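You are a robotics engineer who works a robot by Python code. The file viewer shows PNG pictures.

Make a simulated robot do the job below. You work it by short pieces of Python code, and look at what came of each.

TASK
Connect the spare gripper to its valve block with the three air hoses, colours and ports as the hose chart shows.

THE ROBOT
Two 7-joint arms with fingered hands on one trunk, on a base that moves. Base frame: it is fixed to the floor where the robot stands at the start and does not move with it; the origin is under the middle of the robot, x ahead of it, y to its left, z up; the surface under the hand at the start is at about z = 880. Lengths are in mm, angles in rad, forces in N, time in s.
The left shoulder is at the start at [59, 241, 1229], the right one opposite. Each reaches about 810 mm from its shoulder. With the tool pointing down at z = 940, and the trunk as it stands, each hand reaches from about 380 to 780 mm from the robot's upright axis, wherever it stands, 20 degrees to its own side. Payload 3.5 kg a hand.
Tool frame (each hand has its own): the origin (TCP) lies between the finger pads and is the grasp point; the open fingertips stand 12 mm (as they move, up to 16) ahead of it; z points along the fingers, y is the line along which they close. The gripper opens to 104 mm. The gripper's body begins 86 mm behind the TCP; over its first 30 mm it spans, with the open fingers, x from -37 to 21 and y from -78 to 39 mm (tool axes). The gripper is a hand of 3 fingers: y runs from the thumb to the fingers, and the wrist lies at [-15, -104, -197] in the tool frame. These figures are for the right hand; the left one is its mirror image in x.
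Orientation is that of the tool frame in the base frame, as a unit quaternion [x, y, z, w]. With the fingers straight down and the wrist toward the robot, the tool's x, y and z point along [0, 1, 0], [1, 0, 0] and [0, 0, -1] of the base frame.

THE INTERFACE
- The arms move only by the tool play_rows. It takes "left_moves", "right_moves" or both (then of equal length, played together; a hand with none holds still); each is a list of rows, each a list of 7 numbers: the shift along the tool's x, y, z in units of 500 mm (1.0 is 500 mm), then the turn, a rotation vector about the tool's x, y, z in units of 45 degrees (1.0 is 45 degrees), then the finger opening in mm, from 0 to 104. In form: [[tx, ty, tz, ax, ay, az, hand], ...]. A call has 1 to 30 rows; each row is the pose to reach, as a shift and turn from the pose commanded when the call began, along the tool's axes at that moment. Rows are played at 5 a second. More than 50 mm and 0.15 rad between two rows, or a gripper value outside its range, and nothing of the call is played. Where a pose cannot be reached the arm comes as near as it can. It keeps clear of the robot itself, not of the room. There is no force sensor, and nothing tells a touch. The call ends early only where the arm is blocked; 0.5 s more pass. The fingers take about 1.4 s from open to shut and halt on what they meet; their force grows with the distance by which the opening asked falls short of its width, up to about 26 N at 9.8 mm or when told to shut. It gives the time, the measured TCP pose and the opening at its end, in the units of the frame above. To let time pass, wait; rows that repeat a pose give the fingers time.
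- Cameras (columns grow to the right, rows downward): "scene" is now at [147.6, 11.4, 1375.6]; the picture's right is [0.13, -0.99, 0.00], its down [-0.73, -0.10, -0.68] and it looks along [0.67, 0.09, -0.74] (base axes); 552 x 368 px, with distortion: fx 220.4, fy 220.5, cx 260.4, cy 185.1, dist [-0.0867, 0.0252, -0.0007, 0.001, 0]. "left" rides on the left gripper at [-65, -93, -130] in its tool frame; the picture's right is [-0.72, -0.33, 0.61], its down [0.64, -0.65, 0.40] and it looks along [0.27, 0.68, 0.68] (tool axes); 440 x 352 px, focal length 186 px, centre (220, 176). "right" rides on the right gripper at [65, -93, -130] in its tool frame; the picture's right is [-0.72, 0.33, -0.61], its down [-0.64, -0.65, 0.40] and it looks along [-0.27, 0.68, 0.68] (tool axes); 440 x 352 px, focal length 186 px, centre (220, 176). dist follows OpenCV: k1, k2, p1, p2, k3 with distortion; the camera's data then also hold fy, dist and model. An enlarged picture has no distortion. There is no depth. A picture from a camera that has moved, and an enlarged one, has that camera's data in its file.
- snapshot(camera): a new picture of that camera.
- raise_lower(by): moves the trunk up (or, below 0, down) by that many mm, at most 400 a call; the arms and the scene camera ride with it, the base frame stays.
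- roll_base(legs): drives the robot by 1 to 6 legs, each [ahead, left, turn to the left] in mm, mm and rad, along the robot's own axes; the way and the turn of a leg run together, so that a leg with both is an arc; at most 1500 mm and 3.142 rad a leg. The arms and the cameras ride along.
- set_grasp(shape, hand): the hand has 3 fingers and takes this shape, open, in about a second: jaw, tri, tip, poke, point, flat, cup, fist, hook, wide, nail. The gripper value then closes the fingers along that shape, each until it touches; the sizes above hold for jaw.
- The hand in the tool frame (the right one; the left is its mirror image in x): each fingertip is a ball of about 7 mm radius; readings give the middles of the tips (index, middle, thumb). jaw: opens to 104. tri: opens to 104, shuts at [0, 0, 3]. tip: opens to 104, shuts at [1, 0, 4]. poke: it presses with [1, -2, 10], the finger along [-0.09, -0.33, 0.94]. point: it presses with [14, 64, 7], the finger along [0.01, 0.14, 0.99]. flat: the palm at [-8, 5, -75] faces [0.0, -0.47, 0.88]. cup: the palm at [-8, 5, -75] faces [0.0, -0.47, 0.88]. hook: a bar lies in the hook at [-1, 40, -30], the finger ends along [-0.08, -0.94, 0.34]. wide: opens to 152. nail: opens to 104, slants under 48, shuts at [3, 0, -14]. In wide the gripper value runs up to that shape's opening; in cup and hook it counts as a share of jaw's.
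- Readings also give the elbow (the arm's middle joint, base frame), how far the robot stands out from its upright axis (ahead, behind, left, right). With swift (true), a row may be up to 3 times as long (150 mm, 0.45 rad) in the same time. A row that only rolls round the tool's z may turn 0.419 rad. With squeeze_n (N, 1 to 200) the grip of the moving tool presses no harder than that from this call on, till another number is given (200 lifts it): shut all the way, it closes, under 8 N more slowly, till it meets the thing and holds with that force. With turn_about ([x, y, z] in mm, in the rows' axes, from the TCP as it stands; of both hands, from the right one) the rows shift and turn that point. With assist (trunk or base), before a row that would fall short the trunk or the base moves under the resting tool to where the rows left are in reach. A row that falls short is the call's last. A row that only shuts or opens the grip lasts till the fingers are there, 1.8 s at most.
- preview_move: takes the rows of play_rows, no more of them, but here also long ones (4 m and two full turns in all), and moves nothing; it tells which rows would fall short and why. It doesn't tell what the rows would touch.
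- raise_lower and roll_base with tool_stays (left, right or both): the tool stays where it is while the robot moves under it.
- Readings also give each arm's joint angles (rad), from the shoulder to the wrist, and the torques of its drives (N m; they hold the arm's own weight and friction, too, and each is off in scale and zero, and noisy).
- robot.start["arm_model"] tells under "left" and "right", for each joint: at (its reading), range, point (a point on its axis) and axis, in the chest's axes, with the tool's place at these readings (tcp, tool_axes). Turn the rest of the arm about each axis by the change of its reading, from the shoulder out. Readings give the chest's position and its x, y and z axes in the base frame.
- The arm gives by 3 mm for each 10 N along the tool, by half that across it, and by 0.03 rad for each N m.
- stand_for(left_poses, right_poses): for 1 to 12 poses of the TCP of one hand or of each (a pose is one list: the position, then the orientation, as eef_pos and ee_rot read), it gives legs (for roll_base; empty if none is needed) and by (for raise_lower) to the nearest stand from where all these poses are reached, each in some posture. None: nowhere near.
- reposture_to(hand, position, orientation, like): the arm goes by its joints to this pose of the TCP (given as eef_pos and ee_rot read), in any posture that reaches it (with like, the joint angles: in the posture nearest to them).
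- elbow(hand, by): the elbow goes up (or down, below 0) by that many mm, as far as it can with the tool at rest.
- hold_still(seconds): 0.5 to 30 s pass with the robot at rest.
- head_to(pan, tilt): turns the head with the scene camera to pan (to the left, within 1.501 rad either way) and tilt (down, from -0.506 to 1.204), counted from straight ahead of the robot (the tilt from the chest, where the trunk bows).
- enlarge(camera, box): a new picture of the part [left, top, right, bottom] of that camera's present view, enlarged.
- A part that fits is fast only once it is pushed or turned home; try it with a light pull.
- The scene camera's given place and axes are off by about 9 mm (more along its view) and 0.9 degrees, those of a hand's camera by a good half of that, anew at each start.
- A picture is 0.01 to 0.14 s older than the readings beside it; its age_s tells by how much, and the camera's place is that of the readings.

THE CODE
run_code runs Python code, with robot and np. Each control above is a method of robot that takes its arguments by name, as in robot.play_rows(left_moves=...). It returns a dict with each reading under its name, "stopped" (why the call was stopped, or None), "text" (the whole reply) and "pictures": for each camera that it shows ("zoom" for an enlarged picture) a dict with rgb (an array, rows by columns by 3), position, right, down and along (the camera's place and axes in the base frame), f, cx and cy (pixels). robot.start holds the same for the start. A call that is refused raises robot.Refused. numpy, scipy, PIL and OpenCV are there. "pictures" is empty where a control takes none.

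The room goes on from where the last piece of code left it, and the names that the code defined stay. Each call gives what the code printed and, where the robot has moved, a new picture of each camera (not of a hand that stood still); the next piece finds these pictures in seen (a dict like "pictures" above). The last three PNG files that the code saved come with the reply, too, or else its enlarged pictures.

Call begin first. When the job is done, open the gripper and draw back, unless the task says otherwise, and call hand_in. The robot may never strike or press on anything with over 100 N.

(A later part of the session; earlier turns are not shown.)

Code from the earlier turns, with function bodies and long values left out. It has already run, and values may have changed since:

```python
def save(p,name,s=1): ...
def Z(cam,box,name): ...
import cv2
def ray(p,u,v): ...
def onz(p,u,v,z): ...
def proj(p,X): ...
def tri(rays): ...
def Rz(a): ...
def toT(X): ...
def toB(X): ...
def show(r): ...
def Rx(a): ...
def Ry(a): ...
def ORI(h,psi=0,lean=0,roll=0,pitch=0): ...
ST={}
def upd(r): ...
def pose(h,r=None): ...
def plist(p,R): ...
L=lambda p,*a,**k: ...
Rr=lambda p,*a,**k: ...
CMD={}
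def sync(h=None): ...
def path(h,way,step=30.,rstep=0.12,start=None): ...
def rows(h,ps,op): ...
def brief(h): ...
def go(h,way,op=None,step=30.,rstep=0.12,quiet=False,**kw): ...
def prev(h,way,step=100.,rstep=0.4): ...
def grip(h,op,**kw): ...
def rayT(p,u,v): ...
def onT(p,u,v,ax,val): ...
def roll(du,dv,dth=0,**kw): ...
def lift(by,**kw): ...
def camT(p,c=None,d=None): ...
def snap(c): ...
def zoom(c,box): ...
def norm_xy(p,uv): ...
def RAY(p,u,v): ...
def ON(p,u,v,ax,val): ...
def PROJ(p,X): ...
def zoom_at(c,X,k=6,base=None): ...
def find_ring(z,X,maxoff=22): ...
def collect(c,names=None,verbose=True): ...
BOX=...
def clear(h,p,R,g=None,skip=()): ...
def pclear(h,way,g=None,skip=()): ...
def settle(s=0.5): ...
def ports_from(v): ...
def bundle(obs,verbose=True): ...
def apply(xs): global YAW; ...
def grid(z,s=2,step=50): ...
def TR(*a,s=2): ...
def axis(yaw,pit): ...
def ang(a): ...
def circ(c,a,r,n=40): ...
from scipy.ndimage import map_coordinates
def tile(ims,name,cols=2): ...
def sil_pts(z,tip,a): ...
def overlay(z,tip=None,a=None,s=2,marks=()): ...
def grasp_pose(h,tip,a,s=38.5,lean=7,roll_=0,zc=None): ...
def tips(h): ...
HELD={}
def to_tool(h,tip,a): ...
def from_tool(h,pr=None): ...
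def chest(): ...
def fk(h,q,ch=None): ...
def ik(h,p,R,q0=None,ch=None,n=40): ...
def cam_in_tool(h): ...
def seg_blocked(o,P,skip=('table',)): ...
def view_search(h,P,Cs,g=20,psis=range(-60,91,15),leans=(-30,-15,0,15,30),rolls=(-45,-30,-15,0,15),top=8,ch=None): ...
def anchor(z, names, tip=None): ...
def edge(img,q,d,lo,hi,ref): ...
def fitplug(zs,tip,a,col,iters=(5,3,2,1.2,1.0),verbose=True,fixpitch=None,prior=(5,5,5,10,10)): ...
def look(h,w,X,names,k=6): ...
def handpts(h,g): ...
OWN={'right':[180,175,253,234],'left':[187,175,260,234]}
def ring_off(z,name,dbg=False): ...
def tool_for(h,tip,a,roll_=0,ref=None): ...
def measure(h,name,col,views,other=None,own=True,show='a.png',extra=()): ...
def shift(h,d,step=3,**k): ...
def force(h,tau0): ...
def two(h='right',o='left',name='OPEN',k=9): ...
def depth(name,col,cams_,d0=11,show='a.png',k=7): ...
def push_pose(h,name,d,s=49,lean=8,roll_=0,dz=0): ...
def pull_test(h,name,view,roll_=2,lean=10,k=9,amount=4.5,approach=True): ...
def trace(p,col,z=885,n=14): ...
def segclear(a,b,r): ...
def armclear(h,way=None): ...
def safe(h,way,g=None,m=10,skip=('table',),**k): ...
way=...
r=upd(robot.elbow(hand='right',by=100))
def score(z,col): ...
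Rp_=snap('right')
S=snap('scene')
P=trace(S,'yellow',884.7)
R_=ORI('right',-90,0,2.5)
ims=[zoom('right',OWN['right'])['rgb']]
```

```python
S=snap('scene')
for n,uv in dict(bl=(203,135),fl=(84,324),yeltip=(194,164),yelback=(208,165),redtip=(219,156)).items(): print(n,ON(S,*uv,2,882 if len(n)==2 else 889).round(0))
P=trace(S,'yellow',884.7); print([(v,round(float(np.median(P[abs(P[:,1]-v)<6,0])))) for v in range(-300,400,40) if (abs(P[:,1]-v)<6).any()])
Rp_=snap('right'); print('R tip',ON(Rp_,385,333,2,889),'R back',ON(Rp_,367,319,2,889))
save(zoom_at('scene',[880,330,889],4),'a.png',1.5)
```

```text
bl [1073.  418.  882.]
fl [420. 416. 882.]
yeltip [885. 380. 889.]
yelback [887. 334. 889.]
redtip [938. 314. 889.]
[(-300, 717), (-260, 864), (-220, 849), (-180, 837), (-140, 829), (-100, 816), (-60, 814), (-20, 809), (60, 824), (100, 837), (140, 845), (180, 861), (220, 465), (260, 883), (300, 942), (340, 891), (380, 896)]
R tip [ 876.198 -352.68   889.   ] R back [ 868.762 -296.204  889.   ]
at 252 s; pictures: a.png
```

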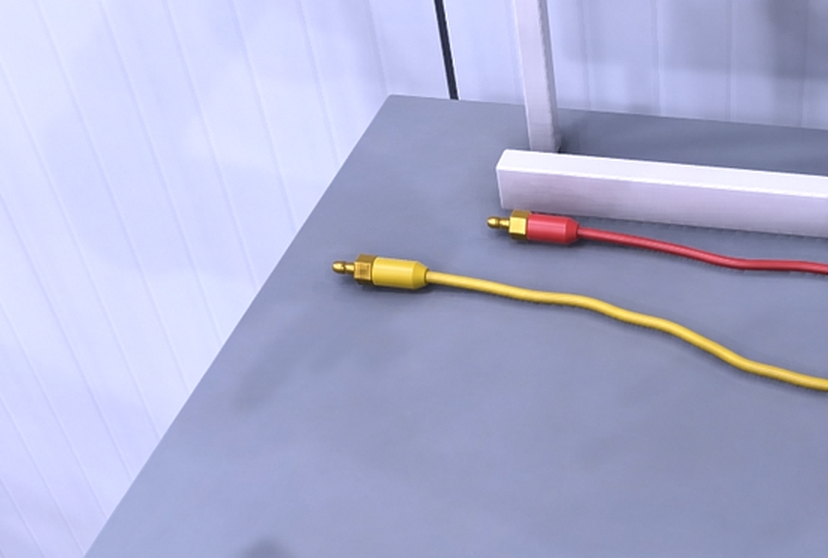

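```python
def hose_report(col,S=None):
    S=S or snap('scene'); return S
ims=[]
for p,ps in (([750,22,893.5],-78),([690,55,893.5],-70)):
    safe('right',[(p,ORI('right',ps,0,2.5))],step=10); ims.append(snap('scene')['rgb']); ims.append(snap('right')['rgb'])
tile(ims,'a.png')
```

```text
clear hand (63.1, 'solA', 16) arm ((50, 'solA'), np.float64(0.0))
right t=254.2 p=[749.5  23.2 896.1] err=[-0.5  1.2  2.6] aerr=[ 0.2 -0.2 -0.2] open=0.1 elbow=[ 559. -267. 1173.] q=[ 1.85  0.44 -1.93  1.82  0.86 -1.05  1.46] chest=[ 253.   79. 1160.]
clear hand (63.0, 'solA', 16) arm ((52, 'solA'), np.float64(0.0))
right t=256.2 p=[688.2  54.2 895.9] err=[-1.8 -0.8  2.4] aerr=[ 0.1 -0.  -0.2] open=0.1 elbow=[ 562. -259. 1177.] q=[ 1.84  0.43 -1.93  2.    0.79 -1.1   1.52] chest=[ 253.   79. 1162.]
at 256 s; pictures: scene, right, a.png
```

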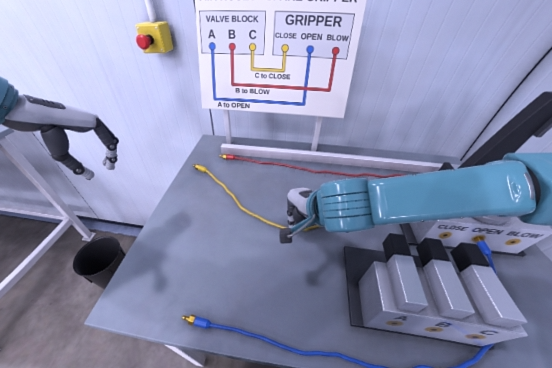

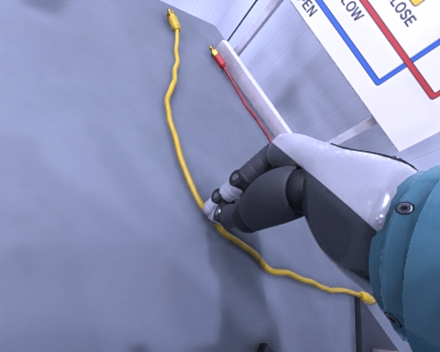

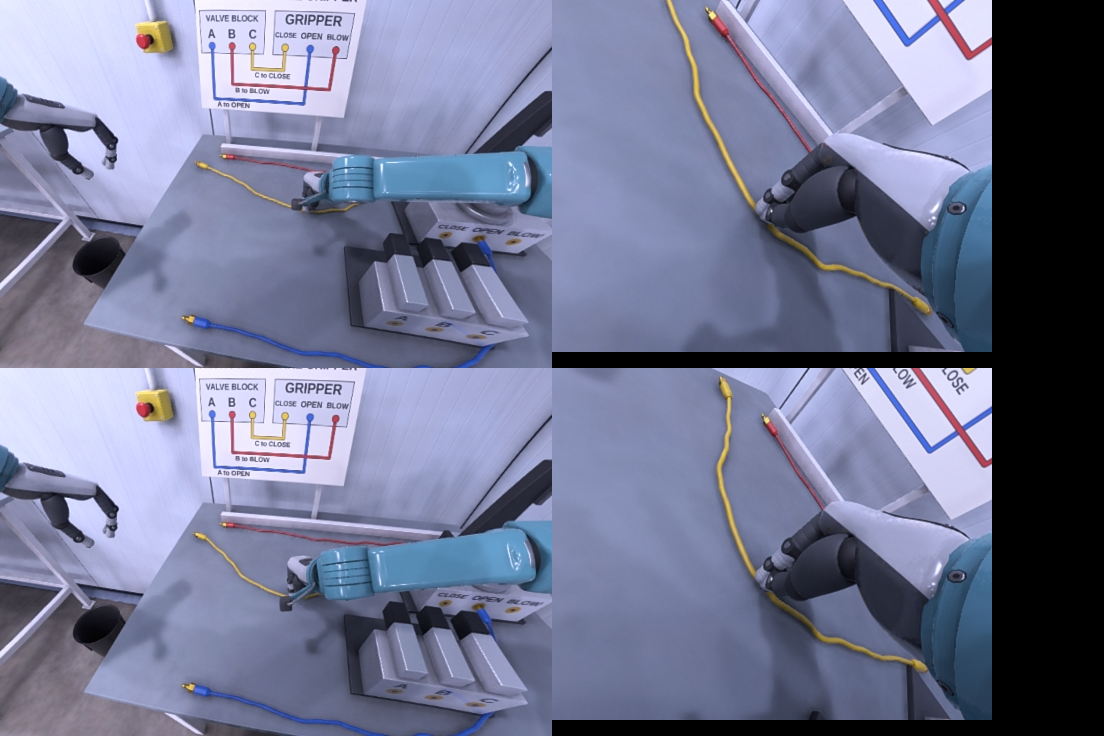

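```python
ims=[]
for p,ps in (([645,98,893.5],-62),([600,165,893.5],-55)):
    safe('right',[(p,ORI('right',ps,0,2.5))],step=10); ims.append(snap('scene')['rgb']); ims.append(snap('right')['rgb'])
tile(ims,'a.png')
```

```text
clear hand (75.6, 'solA', 16) arm ((59, 'solA'), np.float64(0.0))
right t=258.5 p=[644.   96.5 894.4] err=[-1.  -1.5  0.9] aerr=[-0. -0. -0.] open=0.1 elbow=[ 565. -234. 1178.] q=[ 1.83  0.33 -1.91  2.07  0.76 -1.13  1.53] chest=[ 252.   80. 1162.]
clear hand (101.6, 'solA', 16) arm ((69, 'solA'), np.float64(0.0))
right t=260.7 p=[599.  164.9 895.1] err=[-1.  -0.1  1.6] aerr=[ 0.3 -0.  -0.2] open=0.1 elbow=[ 574. -174. 1170.] q=[ 1.8   0.13 -1.87  2.03  0.77 -1.17  1.55] chest=[ 253.   79. 1162.]
at 261 s; pictures: scene, right, a.png
```

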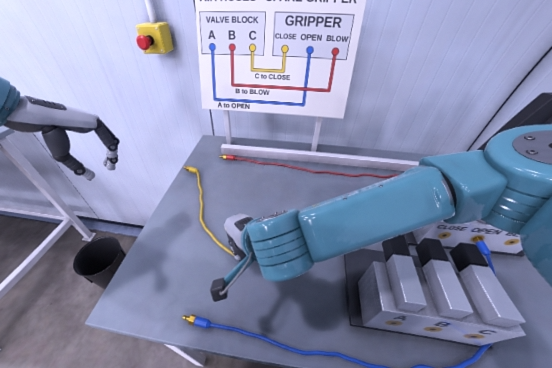

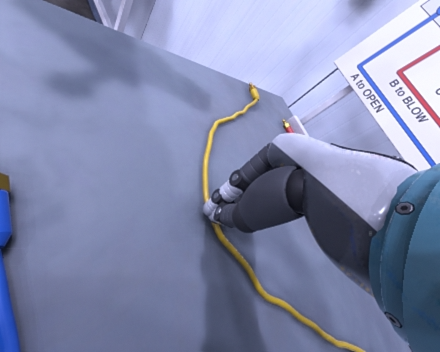

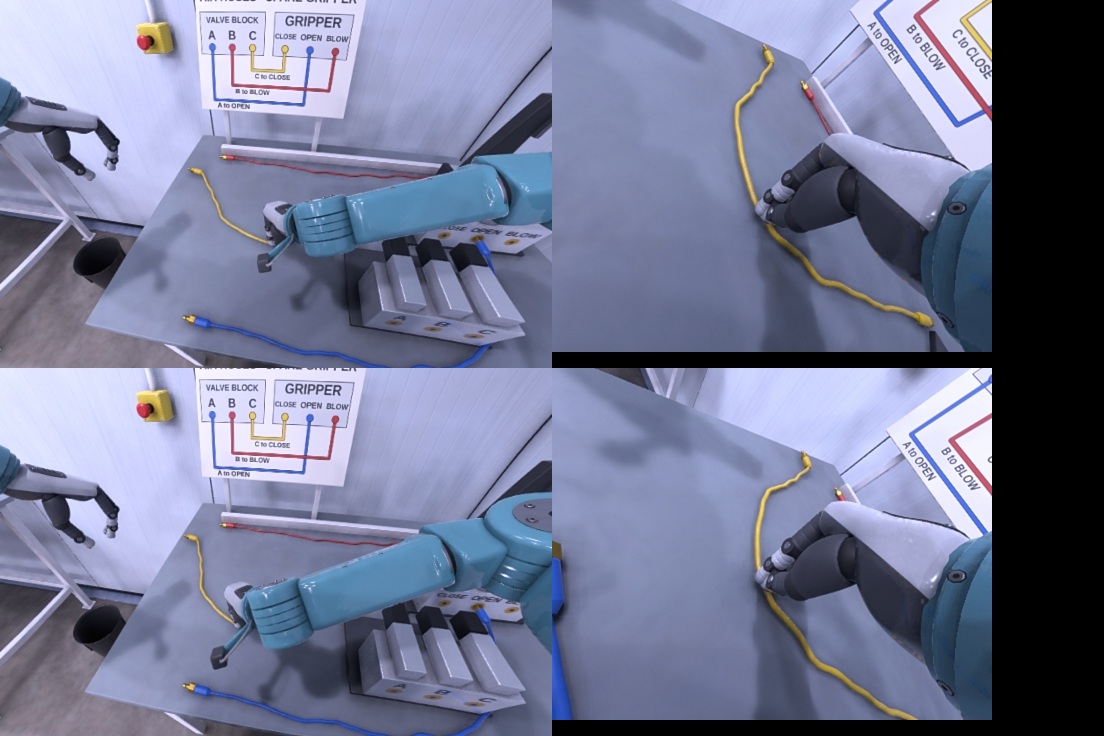

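```python
way=[([560,80,893.5],ORI('right',-55,0,2.5))]; prev('right',way)
safe('right',way,step=10)
grip('right',30,quiet=True); safe('right',[([570,70,960],None),([700,-40,990],ORI('right',-60,0,0))],step=25); settle()
save(snap('right'),'a.png',2)
```

```text
preview right 1 : every row is in reach
right fingertips at the last pose, as now bent (base frame): [[512.0, 227.0, 891.0], [526.0, 217.0, 891.0], [517.0, 221.0, 892.0]]
clear hand (75.2, 'solA', 16) arm ((55, 'solA'), np.float64(0.0))
right t=263.1 p=[559.   81.4 895.9] err=[-1.   1.4  2.4] aerr=[ 0.4  0.1 -0. ] open=0.1 elbow=[ 564. -247. 1174.] q=[ 1.84  0.38 -1.95  2.38  0.65 -1.24  1.64] chest=[ 255.   79. 1160.]
clear hand (54.1, 'solA', 8) arm ((83, 'solA'), np.float64(0.0))
right t=267.3 p=[698.6 -41.2 990.4] err=[-1.4 -1.2  0.4] aerr=[0.1 0.2 0.1] open=30.4 elbow=[ 496. -354. 1228.] q=[ 2.08  0.78 -1.88  2.06  1.26 -0.94  0.9 ] chest=[ 252.   79. 1162.]
at 268 s; pictures: scene, right, a.png
```

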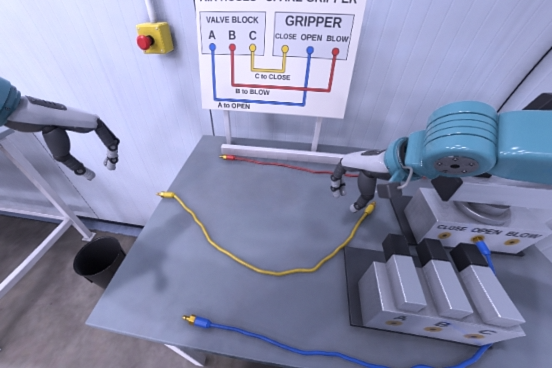

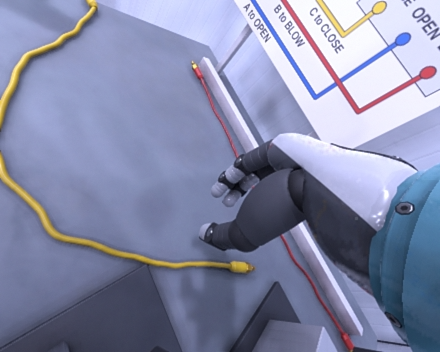

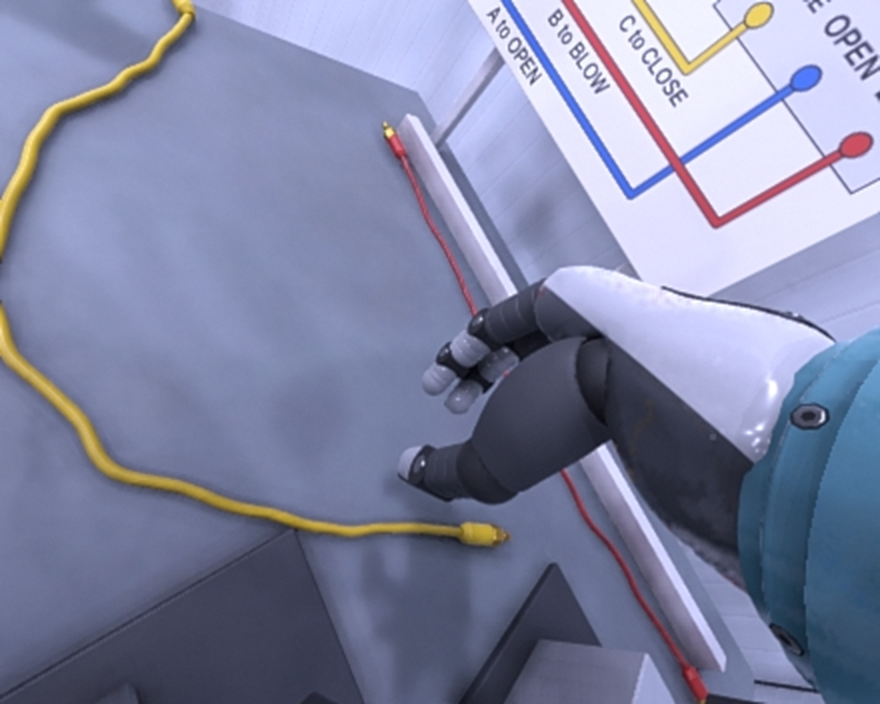

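```python
def rough(z,col,X,hint,zp=889.,span=70):
    g=np.arange(-span,span,0.5); U,V=np.meshgrid(X[0]+g,X[1]+g,indexing='ij'); q=PROJ(z,np.c_[U.ravel(),V.ravel(),np.full(U.size,zp)])
    sc=np.maximum(score(z,col),score(z,'brass')); m=(map_coordinates(sc,[q[:,1],q[:,0]],order=1,cval=-1)>0).reshape(U.shape).astype(np.uint8)
    m=cv2.morphologyEx(m,cv2.MORPH_CLOSE,np.ones((5,5),np.uint8))
    th=cv2.morphologyEx(m,cv2.MORPH_OPEN,cv2.getStructuringElement(cv2.MORPH_ELLIPSE,(25,25)))
    n,lab,st,cen=cv2.connectedComponentsWithStats(th); k=1+np.argmax(st[1:,4]); P=np.c_[U[lab==k],V[lab==k]]; c=P.mean(0)
    w,v=np.linalg.eigh(np.cov(P.T)); a=np.r_[v[:,1],0]; a*=np.sign(a@axis(hint,0))
    return np.r_[c,zp]+a*32.5,a
def locate(col,X,hint,cams_,show='a.png',extra=()):
    zs=[z for z in (zoom_at(c,np.array(X,float),4 if c!='scene' else 5) for c in cams_) if z]
    t,a=rough(zs[0],col,X,hint)
    zs=[z for z in (zoom_at(c,t-a*27,5 if c!='scene' else 8) for c in cams_) if z]+list(extra)
    t,a=fitplug(zs,t,a,col,fixpitch=0,prior=(8,8,0.5,15,5),iters=(5,4,3,2,1.2,1.0))
    if show: tile([overlay(z,t,a,1.2) for z in zs],show,3)
    return t,a
S=snap('scene'); XL=ON(S,166,194,2,889); XR=ON(S,370,208,2,889); print(XL,XR)
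yL=locate('yellow',XL,95,['scene','left'],'a.png'); yR=locate('yellow',XR,-40,['right','scene'],'b.png')
```

```text
[746.032 409.707 889.   ] [ 778.254 -137.398  889.   ]
   scene off [ 0.1 -0.2] {'boot': (26, -0.03, 0.03), 'cone': (3, -0.03, 0.05), 'hex': (7, -0.18, 0.11), 'nose': (5, 0.09, 0.0), 'tip': (3, 0.0, 0.0)}
   left off [-0.3 -0.1] {'boot': (26, -0.22, 0.21), 'cone': (2, -0.16, 0.32), 'hex': (7, -0.14, 0.04), 'nose': (4, 0.14, 0.05)}
tip [741.49 437.   889.24] yaw,pitch [94.12 -0.01] sd [0.78 0.96 0.49 0.22 0.1 ]
   right off [ 0.2 -0.3] {'boot': (26, 0.04, 0.05), 'cone': (3, 0.03, 0.01), 'hex': (7, 0.23, 0.07), 'nose': (4, -0.11, 0.04), 'tip': (3, -0.01, 0.0)}
   scene off [0.1 0.3] {'boot': (26, -0.02, 0.05), 'cone': (3, -0.0, 0.01), 'hex': (7, 0.15, 0.08), 'nose': (3, -0.24, 0.02), 'tip': (3, 0.01, 0.0)}
tip [ 803.5  -155.89  889.02] yaw,pitch [-35.56  -0.  ] sd [0.8  0.64 0.46 0.14 0.1 ]
at 268 s; pictures: a.png, b.png
```

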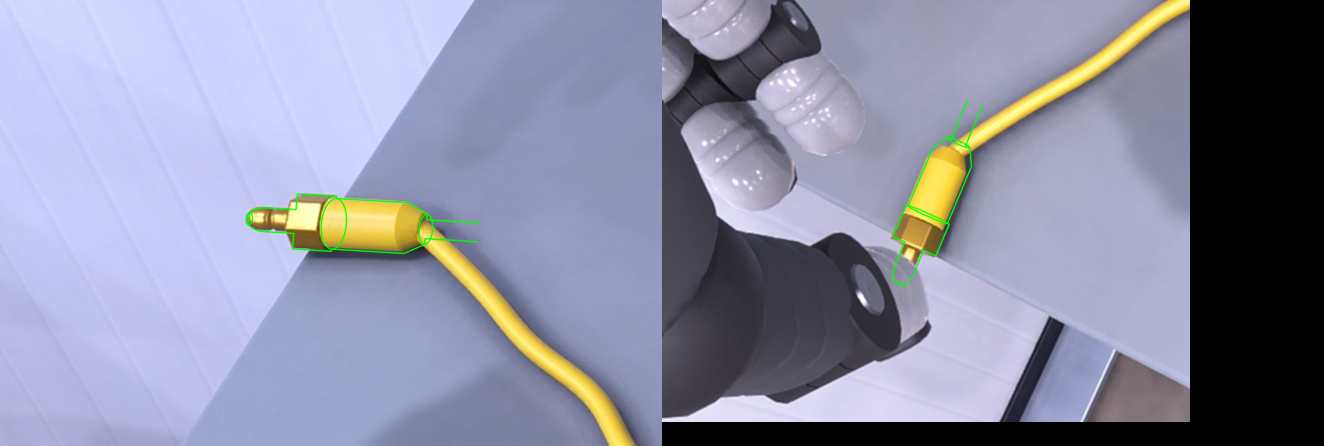

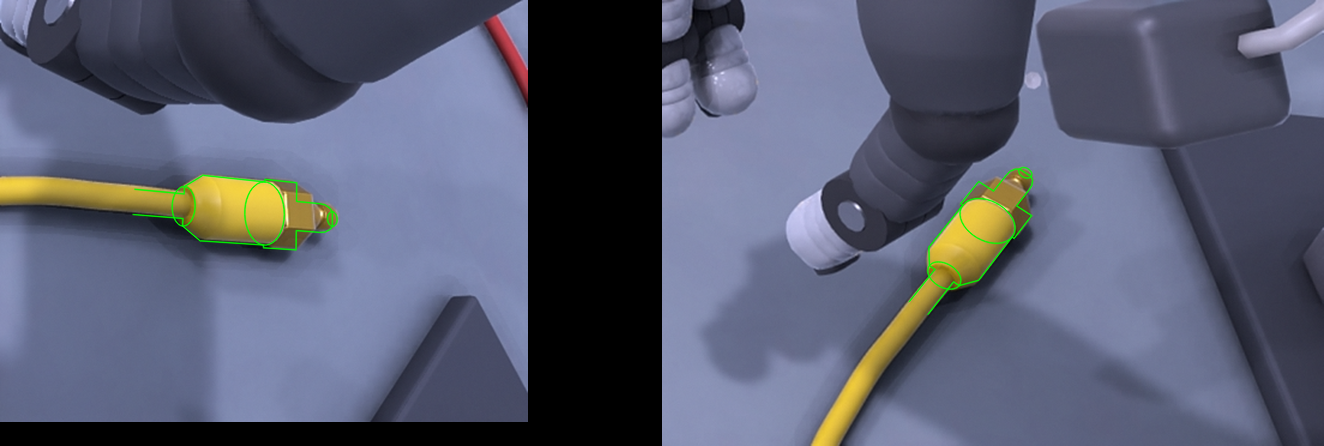

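```python
def hover(h,tip,a,via=(),lean=2,s=36.5,op=32,up=45):
    pg,Rg=grasp_pose(h,np.r_[tip[:2],889.4],a,s=s,lean=lean,roll_=2.5 if h=='right' else -2.5)
    safe(h,list(via)+[(pg+[0,0,up],Rg)],step=25,op=op,quiet=True)
    if ST[h+'_shape']!='tri': upd(robot.set_grasp(shape='tri',hand=h)); grip(h,op,quiet=True)
    settle(); sync(h); return pg,Rg
def pick(h,tip,a,lean=2,s=36.5,lift_=8):
    tip=np.r_[tip[:2],889.4]; pg,Rg=grasp_pose(h,tip,a,s=s,lean=lean,roll_=2.5 if h=='right' else -2.5)
    c=pclear(h,[(pg,Rg)],None,('table',)); assert c[0]>2,c
    go(h,[(pg+[0,0,14],Rg)],step=12,quiet=True); settle(); e=pose(h)[0]-CMD[h][0]; CMD[h]=(CMD[h][0]+e*0.5,CMD[h][1])
    go(h,[(pg+[0,0,-1.5],Rg)],step=4,quiet=True); grip(h,20,quiet=True); brief(h); print(tips(h).round(1).tolist())
    grip(h,0,squeeze_n=8,quiet=True); settle(); HELD[h]=to_tool(h,tip,a); HELD[h]=(np.array([HELD[h][0][0],0.,HELD[h][0][2]]),HELD[h][1])
    im=[zoom(h,OWN[h])['rgb']]; shift(h,[0,0,lift_+1.5],step=3,quiet=True); settle(); brief(h); print('held',HELD[h]); im.append(zoom(h,OWN[h])['rgb']); return im
def place(h,op=30,up=50):
    p,R=CMD[h]; go(h,[([p[0],p[1],893.2],None)],step=4,quiet=True); grip(h,op,quiet=True); shift(h,[0,0,up],step=15)
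sync('left')
hover('left',*yL,via=[([700,400,1000],ORI('left',90,0,0))],up=60)
yL=locate('yellow',yL[0]-yL[1]*30,95,['scene','left'],None)
ims=pick('left',*yL); tile(ims,'a.png')
```

```text
clear hand (202.5, 'bar', 3) arm ((216, 'table'), np.float64(0.1))
   scene off [-0.2  0.4] {'boot': (26, -0.04, 0.04), 'cone': (3, -0.09, 0.08), 'hex': (7, -0.1, 0.11), 'nose': (5, 0.27, 0.02), 'tip': (3, -0.0, 0.0)}
   left off [-0.4 -0.6] {'boot': (26, -0.04, 0.06), 'cone': (3, 0.13, 0.08), 'hex': (5, -0.18, 0.19)}
tip [742.   437.01 889.24] yaw,pitch [94.49  0.01] sd [0.63 0.87 0.45 0.25 0.1 ]
left t=277.4 p=[745.4 400.  891.2] err=[ 0.7 -0.5  0. ] aerr=[ 0.1 -0.2  0.5] open=18.5 elbow=[ 437.  573. 1183.] q=[ 1.98  1.08 -2.12  1.94  0.83 -0.92  1.28] chest=[ 253.   79. 1162.]
[[762.4, 392.8, 887.4], [760.8, 409.8, 888.5], [731.1, 399.0, 887.9]]
left t=280.9 p=[745.8 399.4 901.2] err=[ 1.1 -1.1  0.5] aerr=[-0.  -0.3  0.5] open=8.1 elbow=[ 435.  576. 1186.] q=[ 1.99  1.08 -2.12  1.95  0.85 -0.93  1.26] chest=[ 254.   79. 1162.]
held (array([37.344,  0.   ,  5.508]), array([0.999, 0.006, 0.036]))
at 281 s; pictures: scene, left, a.png
```

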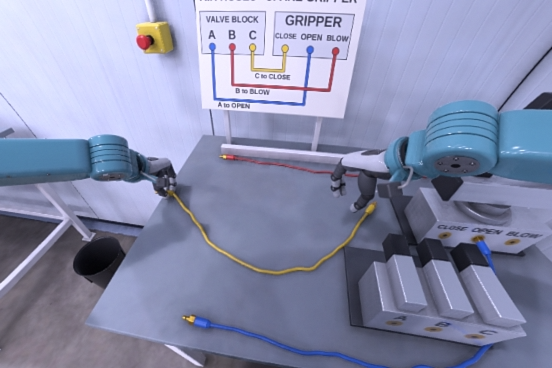

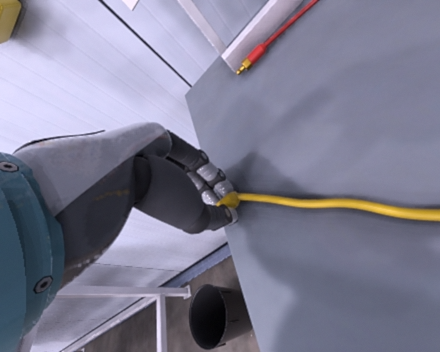

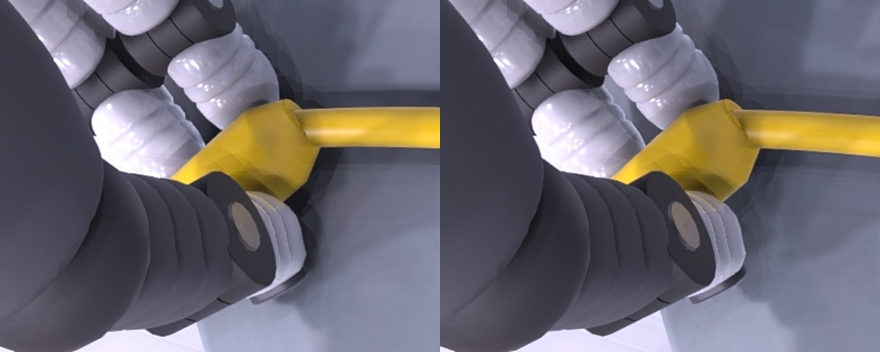

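```python
print(ST['left_fingertips'])
safe('left',[([770,310,900],ORI('left',65,2,-2.5))],step=12); settle(); brief('left'); print(ST['left_fingertips'])
t,a=from_tool('left')
z1=zoom_at('left',t-a*42,6);z2=zoom_at('scene',t-a*28,9);z3=zoom_at('right',t-a*28,9)
zz=[z for z in(z1,z2,z3) if z]
t,a=fitplug(zz,t,a,'yellow'); print(to_tool('left',t,a))
tile([overlay(z,t,a,1.3) for z in zz],'a.png',3)
```

```text
[[-9.0, 12.0, 3.6], [9.0, 11.5, 3.1], [-0.1, -12.1, 2.9]]
clear hand (160.8, 'bar', 7) arm ((163, 'table'), np.float64(0.3))
left t=282.9 p=[770.9 310.3 898.1] err=[ 0.9  0.3 -1.9] aerr=[-0.  -0.1  0.6] open=8.1 elbow=[ 478.  539. 1200.] q=[ 2.01  0.88 -2.16  1.8   1.13 -0.6   0.76] chest=[ 254.   79. 1162.]
left t=283.4 p=[770.8 310.4 898.2] err=[ 0.8  0.4 -1.8] aerr=[-0.  -0.1  0.6] open=8.1 elbow=[ 481.  536. 1199.] q=[ 2.01  0.88 -2.16  1.8   1.13 -0.6   0.76] chest=[ 254.   79. 1162.]
[[-9.0, 12.0, 3.6], [9.0, 11.5, 3.1], [-0.1, -12.1, 2.9]]
   left off [-0.1 -0.1] {'boot': (14, -0.0, 0.19), 'cone': (3, -0.0, 0.05)}
   scene off [-0.2  0.5] {'boot': (18, -0.06, 0.15), 'cone': (2, -0.14, 0.04)}
   right off [ 0.3 -0.1] {'boot': (19, 0.4, 0.38), 'cone': (2, -0.14, 0.1), 'tip': (3, -0.0, 0.0)}
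tip [788.82 347.74 892.6 ] yaw,pitch [66.07  0.64] sd [1.54 1.97 1.08 0.81 1.33]
(array([41.25 ,  0.737,  7.085]), array([ 1.   , -0.007,  0.023]))
at 283 s; pictures: scene, left
```

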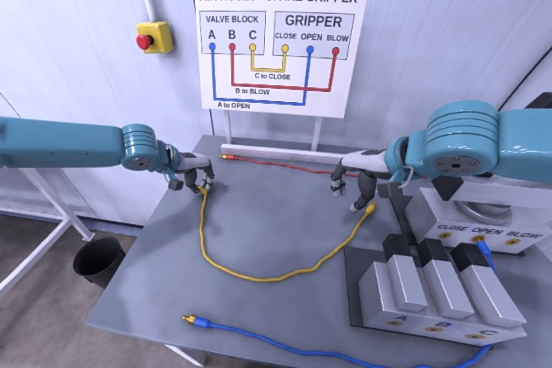

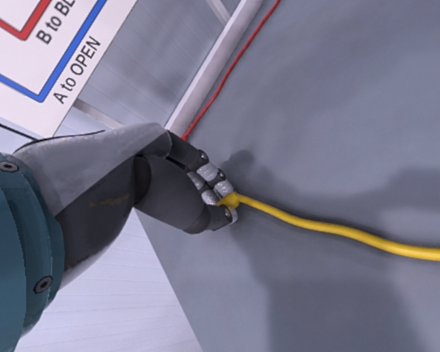

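View /workdir/runs/start0/a.png

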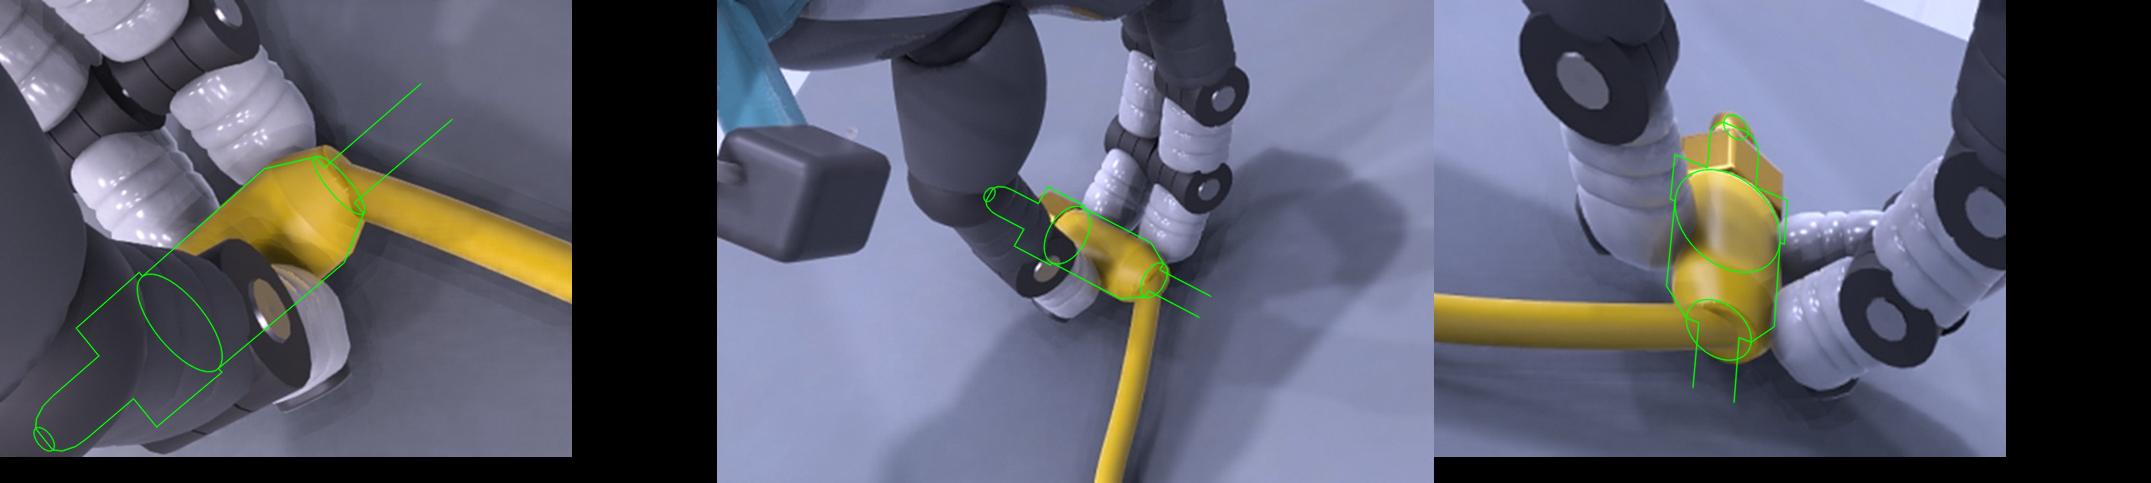

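```python
r=grip('left',0,squeeze_n=4); print(r['text'][:900]); settle(1); print(ST['left_opening'],ST['left_fingertips'])
p,R=CMD['left']; go('left',[([p[0],p[1],894.5],ORI('left',55,2,-2.5))],step=3); grip('left',22); settle()
for n in (5,8,15):
    grip('left',0,squeeze_n=n,quiet=True); settle(1); print(n,ST['left_opening'],ST['left_fingertips'],pose('left')[0])
    grip('left',22,quiet=True)
```

```text
left t=284.1 p=[770.8 310.4 898.3] err=[ 0.8  0.4 -1.7] aerr=[-0.  -0.1  0.6] open=7.2 elbow=[ 481.  536. 1199.] q=[ 2.01  0.88 -2.16  1.8   1.13 -0.6   0.76] chest=[ 254.   79. 1162.]
t: 284.1
left_eef_pos: [664.2, 499.3, 898.3]
left_ee_rot: [0.762, 0.647, 0.028, 0.006]
left_opening: 7.2
left_shape: tri
left_fingertips: [[-9.0, 12.0, 3.6], [8.8, 10.6, 3.0], [0.0, -13.9, 3.1]]
left_joint angles: [2.007, 0.885, -2.157, 1.796, 1.131, -0.6, 0.764]
left_joint torques: [9.54, -1.69, 5.78, -1.95, -0.24, 0.31, -0.08]
left_elbow: [325.8, 641.8, 1198.8]
right_eef_pos: [684.7, 142.3, 991.7]
right_ee_rot: [0.382, 0.924, 0.0, -0.002]
right_opening: 30.4
right_shape: tri
right_fingertips: [[9.5, 21.3, 3.3], [-8.7, 21.8, 2.5], [0.1, -23.5, 3.3]]
right_joint angles: [2.098, 0.782, -1.899, 2.059, 1.264, -0.932, 0.906]
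right_joint torques: [13.54, 0.4, 6.27, -2.92, -0.43, 0.26, 0.15]
right_elbow: [568.6, -213.7, 1233.6]
left joints allow a turn about the tool's z of: [0.175, -3.142]
trunk travel left (down, up): [-255.0, 499.0]
robot x, y, heading: [167.4, 126.1, 0.263]
stands out: [62
7.5 [[-9.0, 12.0, 3.6], [8.1, 11.0, 4.0], [0.0, -13.9, 3.1]]
left t=286.0 p=[771.5 310.7 894.6] err=[1.5 0.7 0.1] aerr=[-0.   0.1  0.1] open=7.5 elbow=[ 478.  541. 1188.] q=[ 1.98  0.9  -2.14  1.73  1.4  -0.52  0.34] chest=[ 254.   79. 1159.]
left t=287.3 p=[772.3 310.7 893.5] err=[ 2.3  0.7 -1. ] aerr=[0.  0.2 0.4] open=22.3 elbow=[ 481.  541. 1192.] q=[ 1.98  0.9  -2.13  1.73  1.4  -0.52  0.34] chest=[ 254.   79. 1159.]
5 10.1 [[-9.2, 11.9, 4.1], [7.7, 11.7, 3.8], [0.1, -14.5, 2.8]] [772.259 310.815 893.7  ]
8 8.8 [[-9.7, 12.6, 4.7], [8.4, 12.1, 3.5], [0.4, -13.2, 3.3]] [772.33  310.693 893.6  ]
15 11.3 [[-8.2, 12.2, 3.7], [8.8, 13.4, 2.6], [0.3, -11.6, 3.3]] [772.356 310.79  893.5  ]
at 298 s; pictures: scene, left
```

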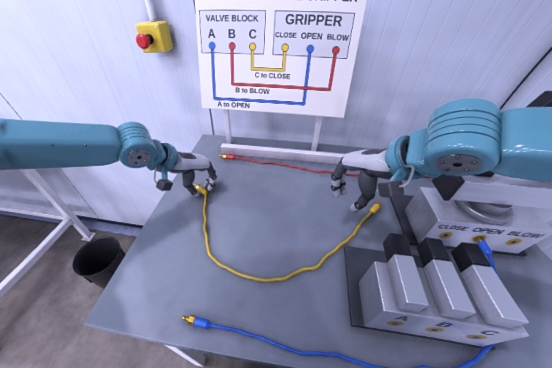

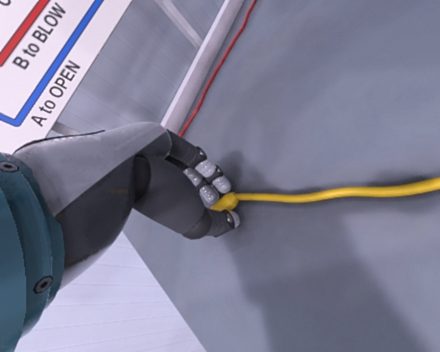

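```python
grip('left',32,quiet=True); shift('left',[0,0,50],step=12,quiet=True)
safe('left',[([640,430,1080],ORI('left',60,0,0))],step=35); settle()
S=snap('scene'); XR=ON(S,375,208,2,889)
yR=locate('yellow',XR,-40,['right','scene'],'b.png')
pg,Rg=grasp_pose('right',yR[0],yR[1],s=36.5,lean=2,roll_=2.5)
print(pg,pclear('right',[(pg+[0,0,45],Rg),(pg,Rg)],32,('table',)),armclear('right',[(pg+[0,0,45],Rg),(pg,Rg)]))
```

```text
clear hand (169.5, 'bar', 4) arm ((231, 'table'), np.float64(0.1))
left t=302.3 p=[ 639.8  428.5 1080.1] err=[-0.2 -1.5  0.1] aerr=[-0.2 -0.1  0.5] open=30.8 elbow=[ 320.  619. 1191.] q=[ 2.42  1.47 -1.88  2.04  1.75 -1.22  0.08] chest=[ 253.   79. 1164.]
   right off [ 0.2 -0.3] {'boot': (26, 0.03, 0.05), 'cone': (3, -0.06, 0.02), 'hex': (7, 0.33, 0.11), 'nose': (4, -0.11, 0.03), 'tip': (3, -0.01, 0.0)}
   scene off [0.1 0.4] {'boot': (26, -0.02, 0.07), 'cone': (3, -0.02, 0.04), 'hex': (7, 0.19, 0.11), 'nose': (4, -0.27, 0.02), 'tip': (3, 0.01, 0.0)}
tip [ 804.78 -171.28  888.99] yaw,pitch [-40.17   0.  ] sd [0.8  0.65 0.46 0.14 0.1 ]
[ 776.704 -147.776  892.286] (-38.0, 'gfingL', 16) ((-38, 'gfingL'), np.float64(0.3))
at 303 s; pictures: scene, left, b.png
```

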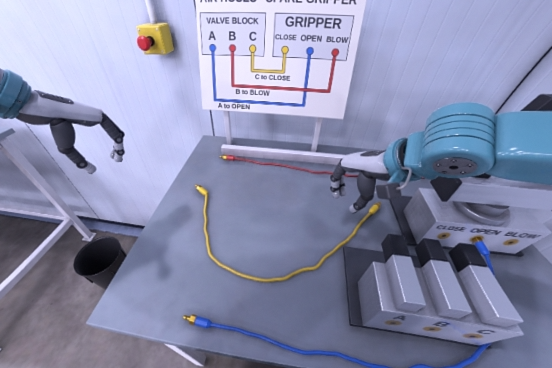

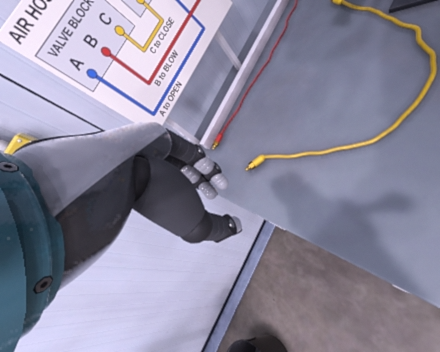

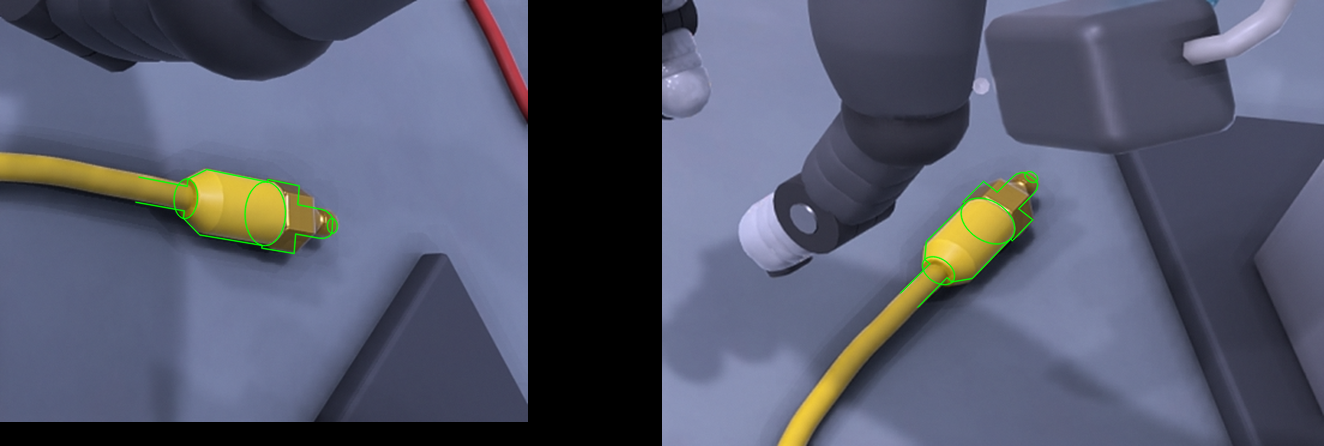

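```python
def hose_at(cam,col,X,rad=14):
    z=zoom_at(cam,np.array([X[0],X[1],885.]),3); P=trace(z,col,884.7)[:,:2]
    c=P[np.argmin(np.linalg.norm(P-np.array(X[:2]),axis=1))]
    for _ in range(3): Q=P[np.linalg.norm(P-c,axis=1)<rad]; c=Q.mean(0)
    w,v=np.linalg.eigh(np.cov(Q.T)); d=v[:,1]*(-np.sign(v[1,1])); return c,np.degrees(np.arctan2(d[1],d[0]))
c,ps=hose_at('right','yellow',[675,-45]); print(c,ps,hose_at('scene','yellow',[675,-45]))
def hose_pinch(h,c,ps,via=()):
    R_=ORI(h,ps,0,2.5 if h=='right' else -2.5)
    safe(h,list(via)+[([c[0],c[1],930],R_),([c[0],c[1],905],R_)],op=22,step=20,quiet=True); settle(); sync(h)
    go(h,[([c[0],c[1],891.3],R_)],step=4,quiet=True); grip(h,0,squeeze_n=8,quiet=True); settle(); brief(h)
sync('right'); hose_pinch('right',c,ps)
safe('right',[([c[0]-5,c[1]+5,893.5],None),([610,70,893.5],ORI('right',-65,0,2.5))],step=10)
grip('right',30,quiet=True); safe('right',[([615,65,950],None),([660,40,980],ORI('right',-65,0,0))],step=25); settle()
```

```text
[663.435 -53.229] -48.872739784852826 (array([662.383, -53.393]), np.float64(-48.86517212830617))
clear hand (-12.1, 'solA', 14) arm ((40, 'solB'), np.float64(0.0))
Traceback (most recent call last):
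  File "code76", line 12, in <module>
    sync('right'); hose_pinch('right',c,ps)
                   ~~~~~~~~~~^^^^^^^^^^^^^^
  File "code76", line 10, in hose_pinch
    safe(h,list(via)+[([c[0],c[1],930],R_),([c[0],c[1],905],R_)],op=22,step=20,quiet=True); settle(); sync(h)
    ~~~~^^^^^^^^^^^^^^^^^^^^^^^^^^^^^^^^^^^^^^^^^^^^^^^^^^^^^^^^^^^^^^^^^^^^^^^^^^^^^^^^^^
  File "code64", line 17, in safe
    assert c[0]>m and a[0][0]>5,'too tight'
           ^^^^^^^^^^^^^^^^^^^^
AssertionError: too tight
at 303 s; pictures: 749_zoom.png, 751_zoom.png
```

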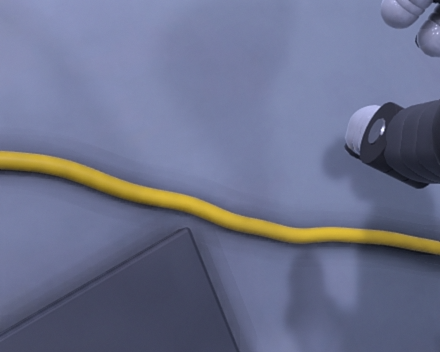

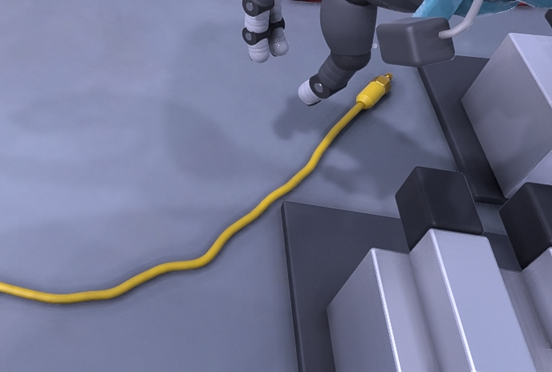

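```python
for X in([590,0],[560,40],[545,70]):
    c,ps=hose_at('scene','yellow',X); R_=ORI('right',ps,0,2.5); print(c,ps,clear('right',np.r_[c,891],R_,22,('table',)))
```

```text
[598.15    7.775] -54.04713196622903 (16.3, 'valve', 14)
[577.12   51.228] -55.20479401228567 (50.8, 'solA', 16)
[562.406  76.323] -71.55115148145208 (88.4, 'valve', 15)
at 303 s; pictures: 753_zoom.png, 755_zoom.png, 757_zoom.png
```

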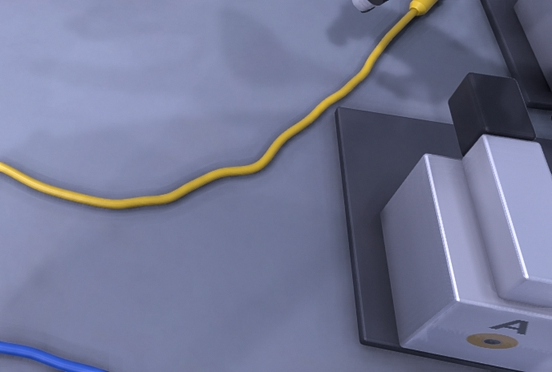

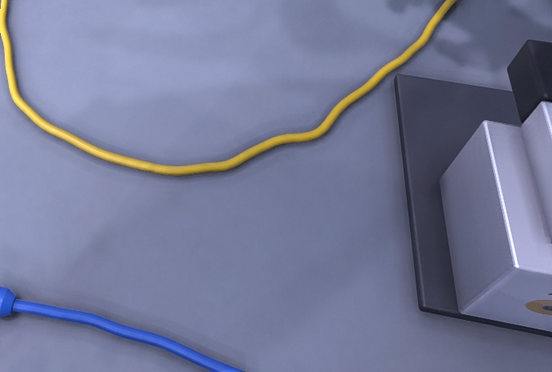

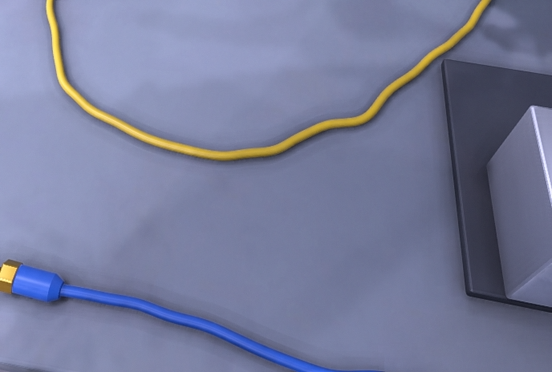

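```python
c,ps=np.array([577.1,51.2]),-55
hose_pinch('right',c,ps,via=[([620,40,990],None)])
safe('right',[([c[0],c[1]+5,893.5],None),([600,180,893.5],ORI('right',-62,0,2.5))],step=10)
grip('right',30,quiet=True); safe('right',[([605,175,950],None),([660,60,980],ORI('right',-65,0,0))],step=25); settle()
```

```text
clear hand (58.4, 'solA', 5) arm ((57, 'solA'), np.float64(0.0))
right t=309.1 p=[577.   51.  893.6] err=[-0.1 -0.2  2.3] aerr=[-0.2  0.  -0.1] open=0.0 elbow=[ 549. -284. 1177.] q=[ 1.85  0.5  -1.98  2.38  0.65 -1.15  1.56] chest=[ 253.   79. 1161.]
clear hand (55.8, 'solA', 16) arm ((47, 'solA'), np.float64(0.1))
right t=312.3 p=[599.4 180.8 895.4] err=[-0.6  0.8  1.9] aerr=[-0.1  0.3  0.3] open=0.0 elbow=[ 576. -142. 1167.] q=[ 1.79  0.04 -1.85  1.97  0.8  -1.28  1.65] chest=[ 254.   80. 1160.]
clear hand (119.9, 'solA', 14) arm ((82, 'gfingL'), np.float64(0.0))
right t=315.6 p=[659.5  60.6 982.2] err=[-0.5  0.6  2.2] aerr=[0.3 0.  0.3] open=31.9 elbow=[ 549. -277. 1217.] q=[ 1.96  0.48 -1.74  2.09  1.08 -1.19  1.32] chest=[ 253.   80. 1164.]
at 316 s; pictures: scene, right
```

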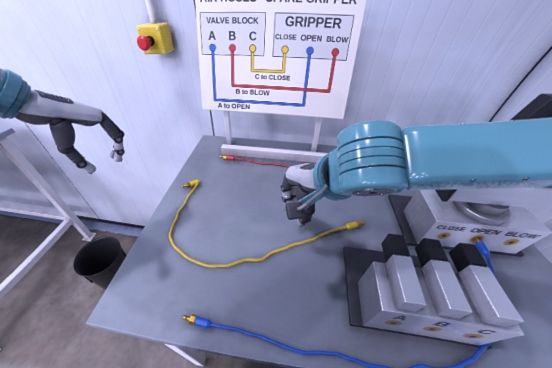

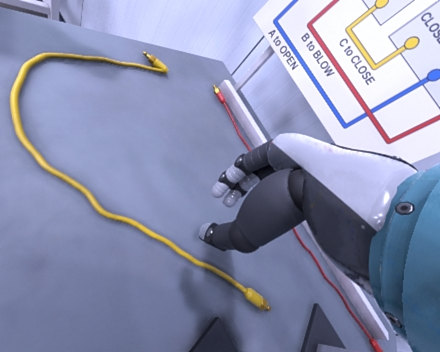

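```python
S=snap('scene'); XR=ON(S,353,225,2,889)
yR=locate('yellow',XR,-60,['right','scene'],'b.png')
pg,Rg=grasp_pose('right',yR[0],yR[1],s=36.5,lean=2,roll_=2.5)
print(pg,pclear('right',[(pg+[0,0,90],Rg),(pg,Rg)],32,('table',)),armclear('right',[(pg+[0,0,45],Rg),(pg,Rg)]))
```

```text
right off [ 0.3 -0.9] {'boot': (26, 0.05, 0.06), 'cone': (3, 0.05, 0.01), 'hex': (7, 0.56, 0.18), 'nose': (4, 0.01, 0.03), 'tip': (3, 0.01, 0.0)}
   scene off [0.6 1.7] {'boot': (26, -0.0, 0.05), 'cone': (3, 0.06, 0.02), 'hex': (7, 0.04, 0.04), 'nose': (4, -0.12, 0.04), 'tip': (3, -0.01, 0.0)}
tip [ 731.31 -114.96  888.68] yaw,pitch [-66.37   0.01] sd [0.72 0.67 0.46 0.15 0.1 ]
[716.502 -81.474 891.969] (13.7, 'solA', 17) ((28, 'solA'), np.float64(0.0))
at 316 s; pictures: b.png
```

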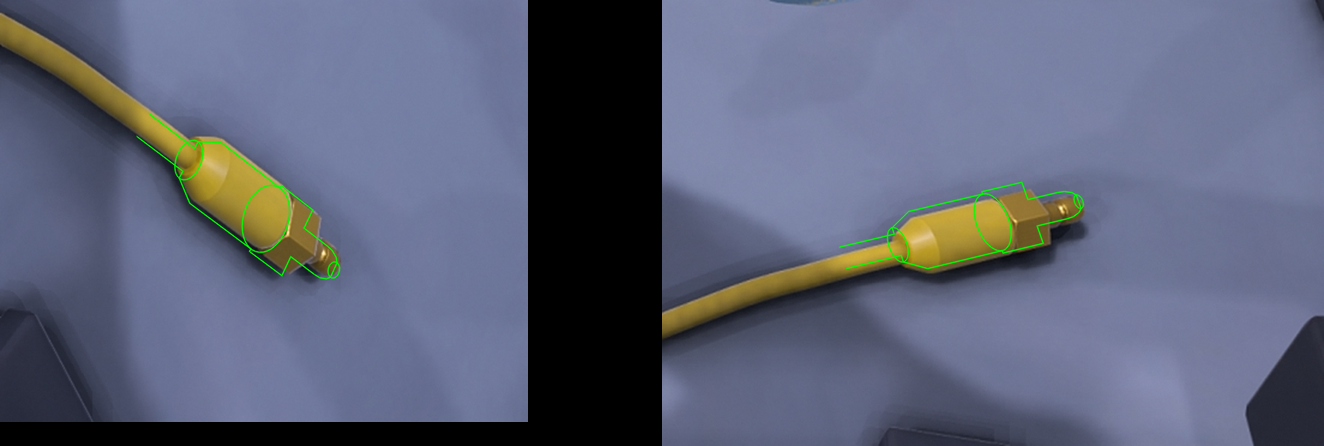

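```python
hover('right',*yR,via=[([700,-50,990],None)],up=50)
yR=locate('yellow',yR[0]-yR[1]*30,-66,['right'],None)
ims=pick('right',*yR); print(ST['right_fingertips'])
safe('right',[([716,-60,912],None),([700,20,905],ORI('right',-75,2,2.5)),([600,50,905],ORI('right',-90,2,5))],step=15,g=15); settle()
ims.append(zoom('right',OWN['right'])['rgb']); tile(ims,'a.png',3); print(ST['right_fingertips'])
```

```text
clear hand (42.1, 'solA', 14) arm ((78, 'solA'), np.float64(0.0))
   right off [-0.1  0.2] {'boot': (26, 0.02, 0.04), 'cone': (3, 0.02, 0.01), 'hex': (1, -0.12, 0.0)}
tip [ 730.67 -115.08  888.92] yaw,pitch [-66.19   0.  ] sd [1.69 4.55 0.49 0.4  0.1 ]
right t=323.0 p=[716.3 -82.3 892.5] err=[ 0.5 -0.7  1.3] aerr=[ 0.2  0.  -0.2] open=19.9 elbow=[ 488. -373. 1156.] q=[ 1.78  0.87 -1.87  2.05  0.84 -0.91  1.06] chest=[ 254.   79. 1160.]
[[728.9, -67.5, 889.6], [735.6, -84.5, 889.3], [702.9, -88.3, 889.8]]
right t=326.3 p=[716.9 -81.  900.9] err=[1.1 0.6 0.2] aerr=[ 0.2  0.  -0.2] open=10.5 elbow=[ 488. -375. 1160.] q=[ 1.8   0.87 -1.86  2.06  0.86 -0.92  1.05] chest=[ 254.   79. 1160.]
held (array([-37.434,   0.   ,   4.228]), array([-0.999,  0.005,  0.032]))
[[8.7, 10.9, 4.1], [-8.6, 11.5, 4.2], [-0.4, -12.7, 2.3]]
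clear hand (19.9, 'solA', 15) arm ((45, 'solA'), np.float64(0.1))
right t=329.8 p=[600.6  50.1 904.8] err=[ 0.6  0.1 -0.2] aerr=[0.1 0.1 0.1] open=7.9 elbow=[ 570. -222. 1138.] q=[ 1.69  0.28 -1.78  2.27  0.74 -1.77  1.98] chest=[ 254.   79. 1162.]
[[9.1, 9.6, 4.3], [-8.6, 11.5, 4.2], [-1.2, -14.1, 3.3]]
at 330 s; pictures: scene, right, a.png
```

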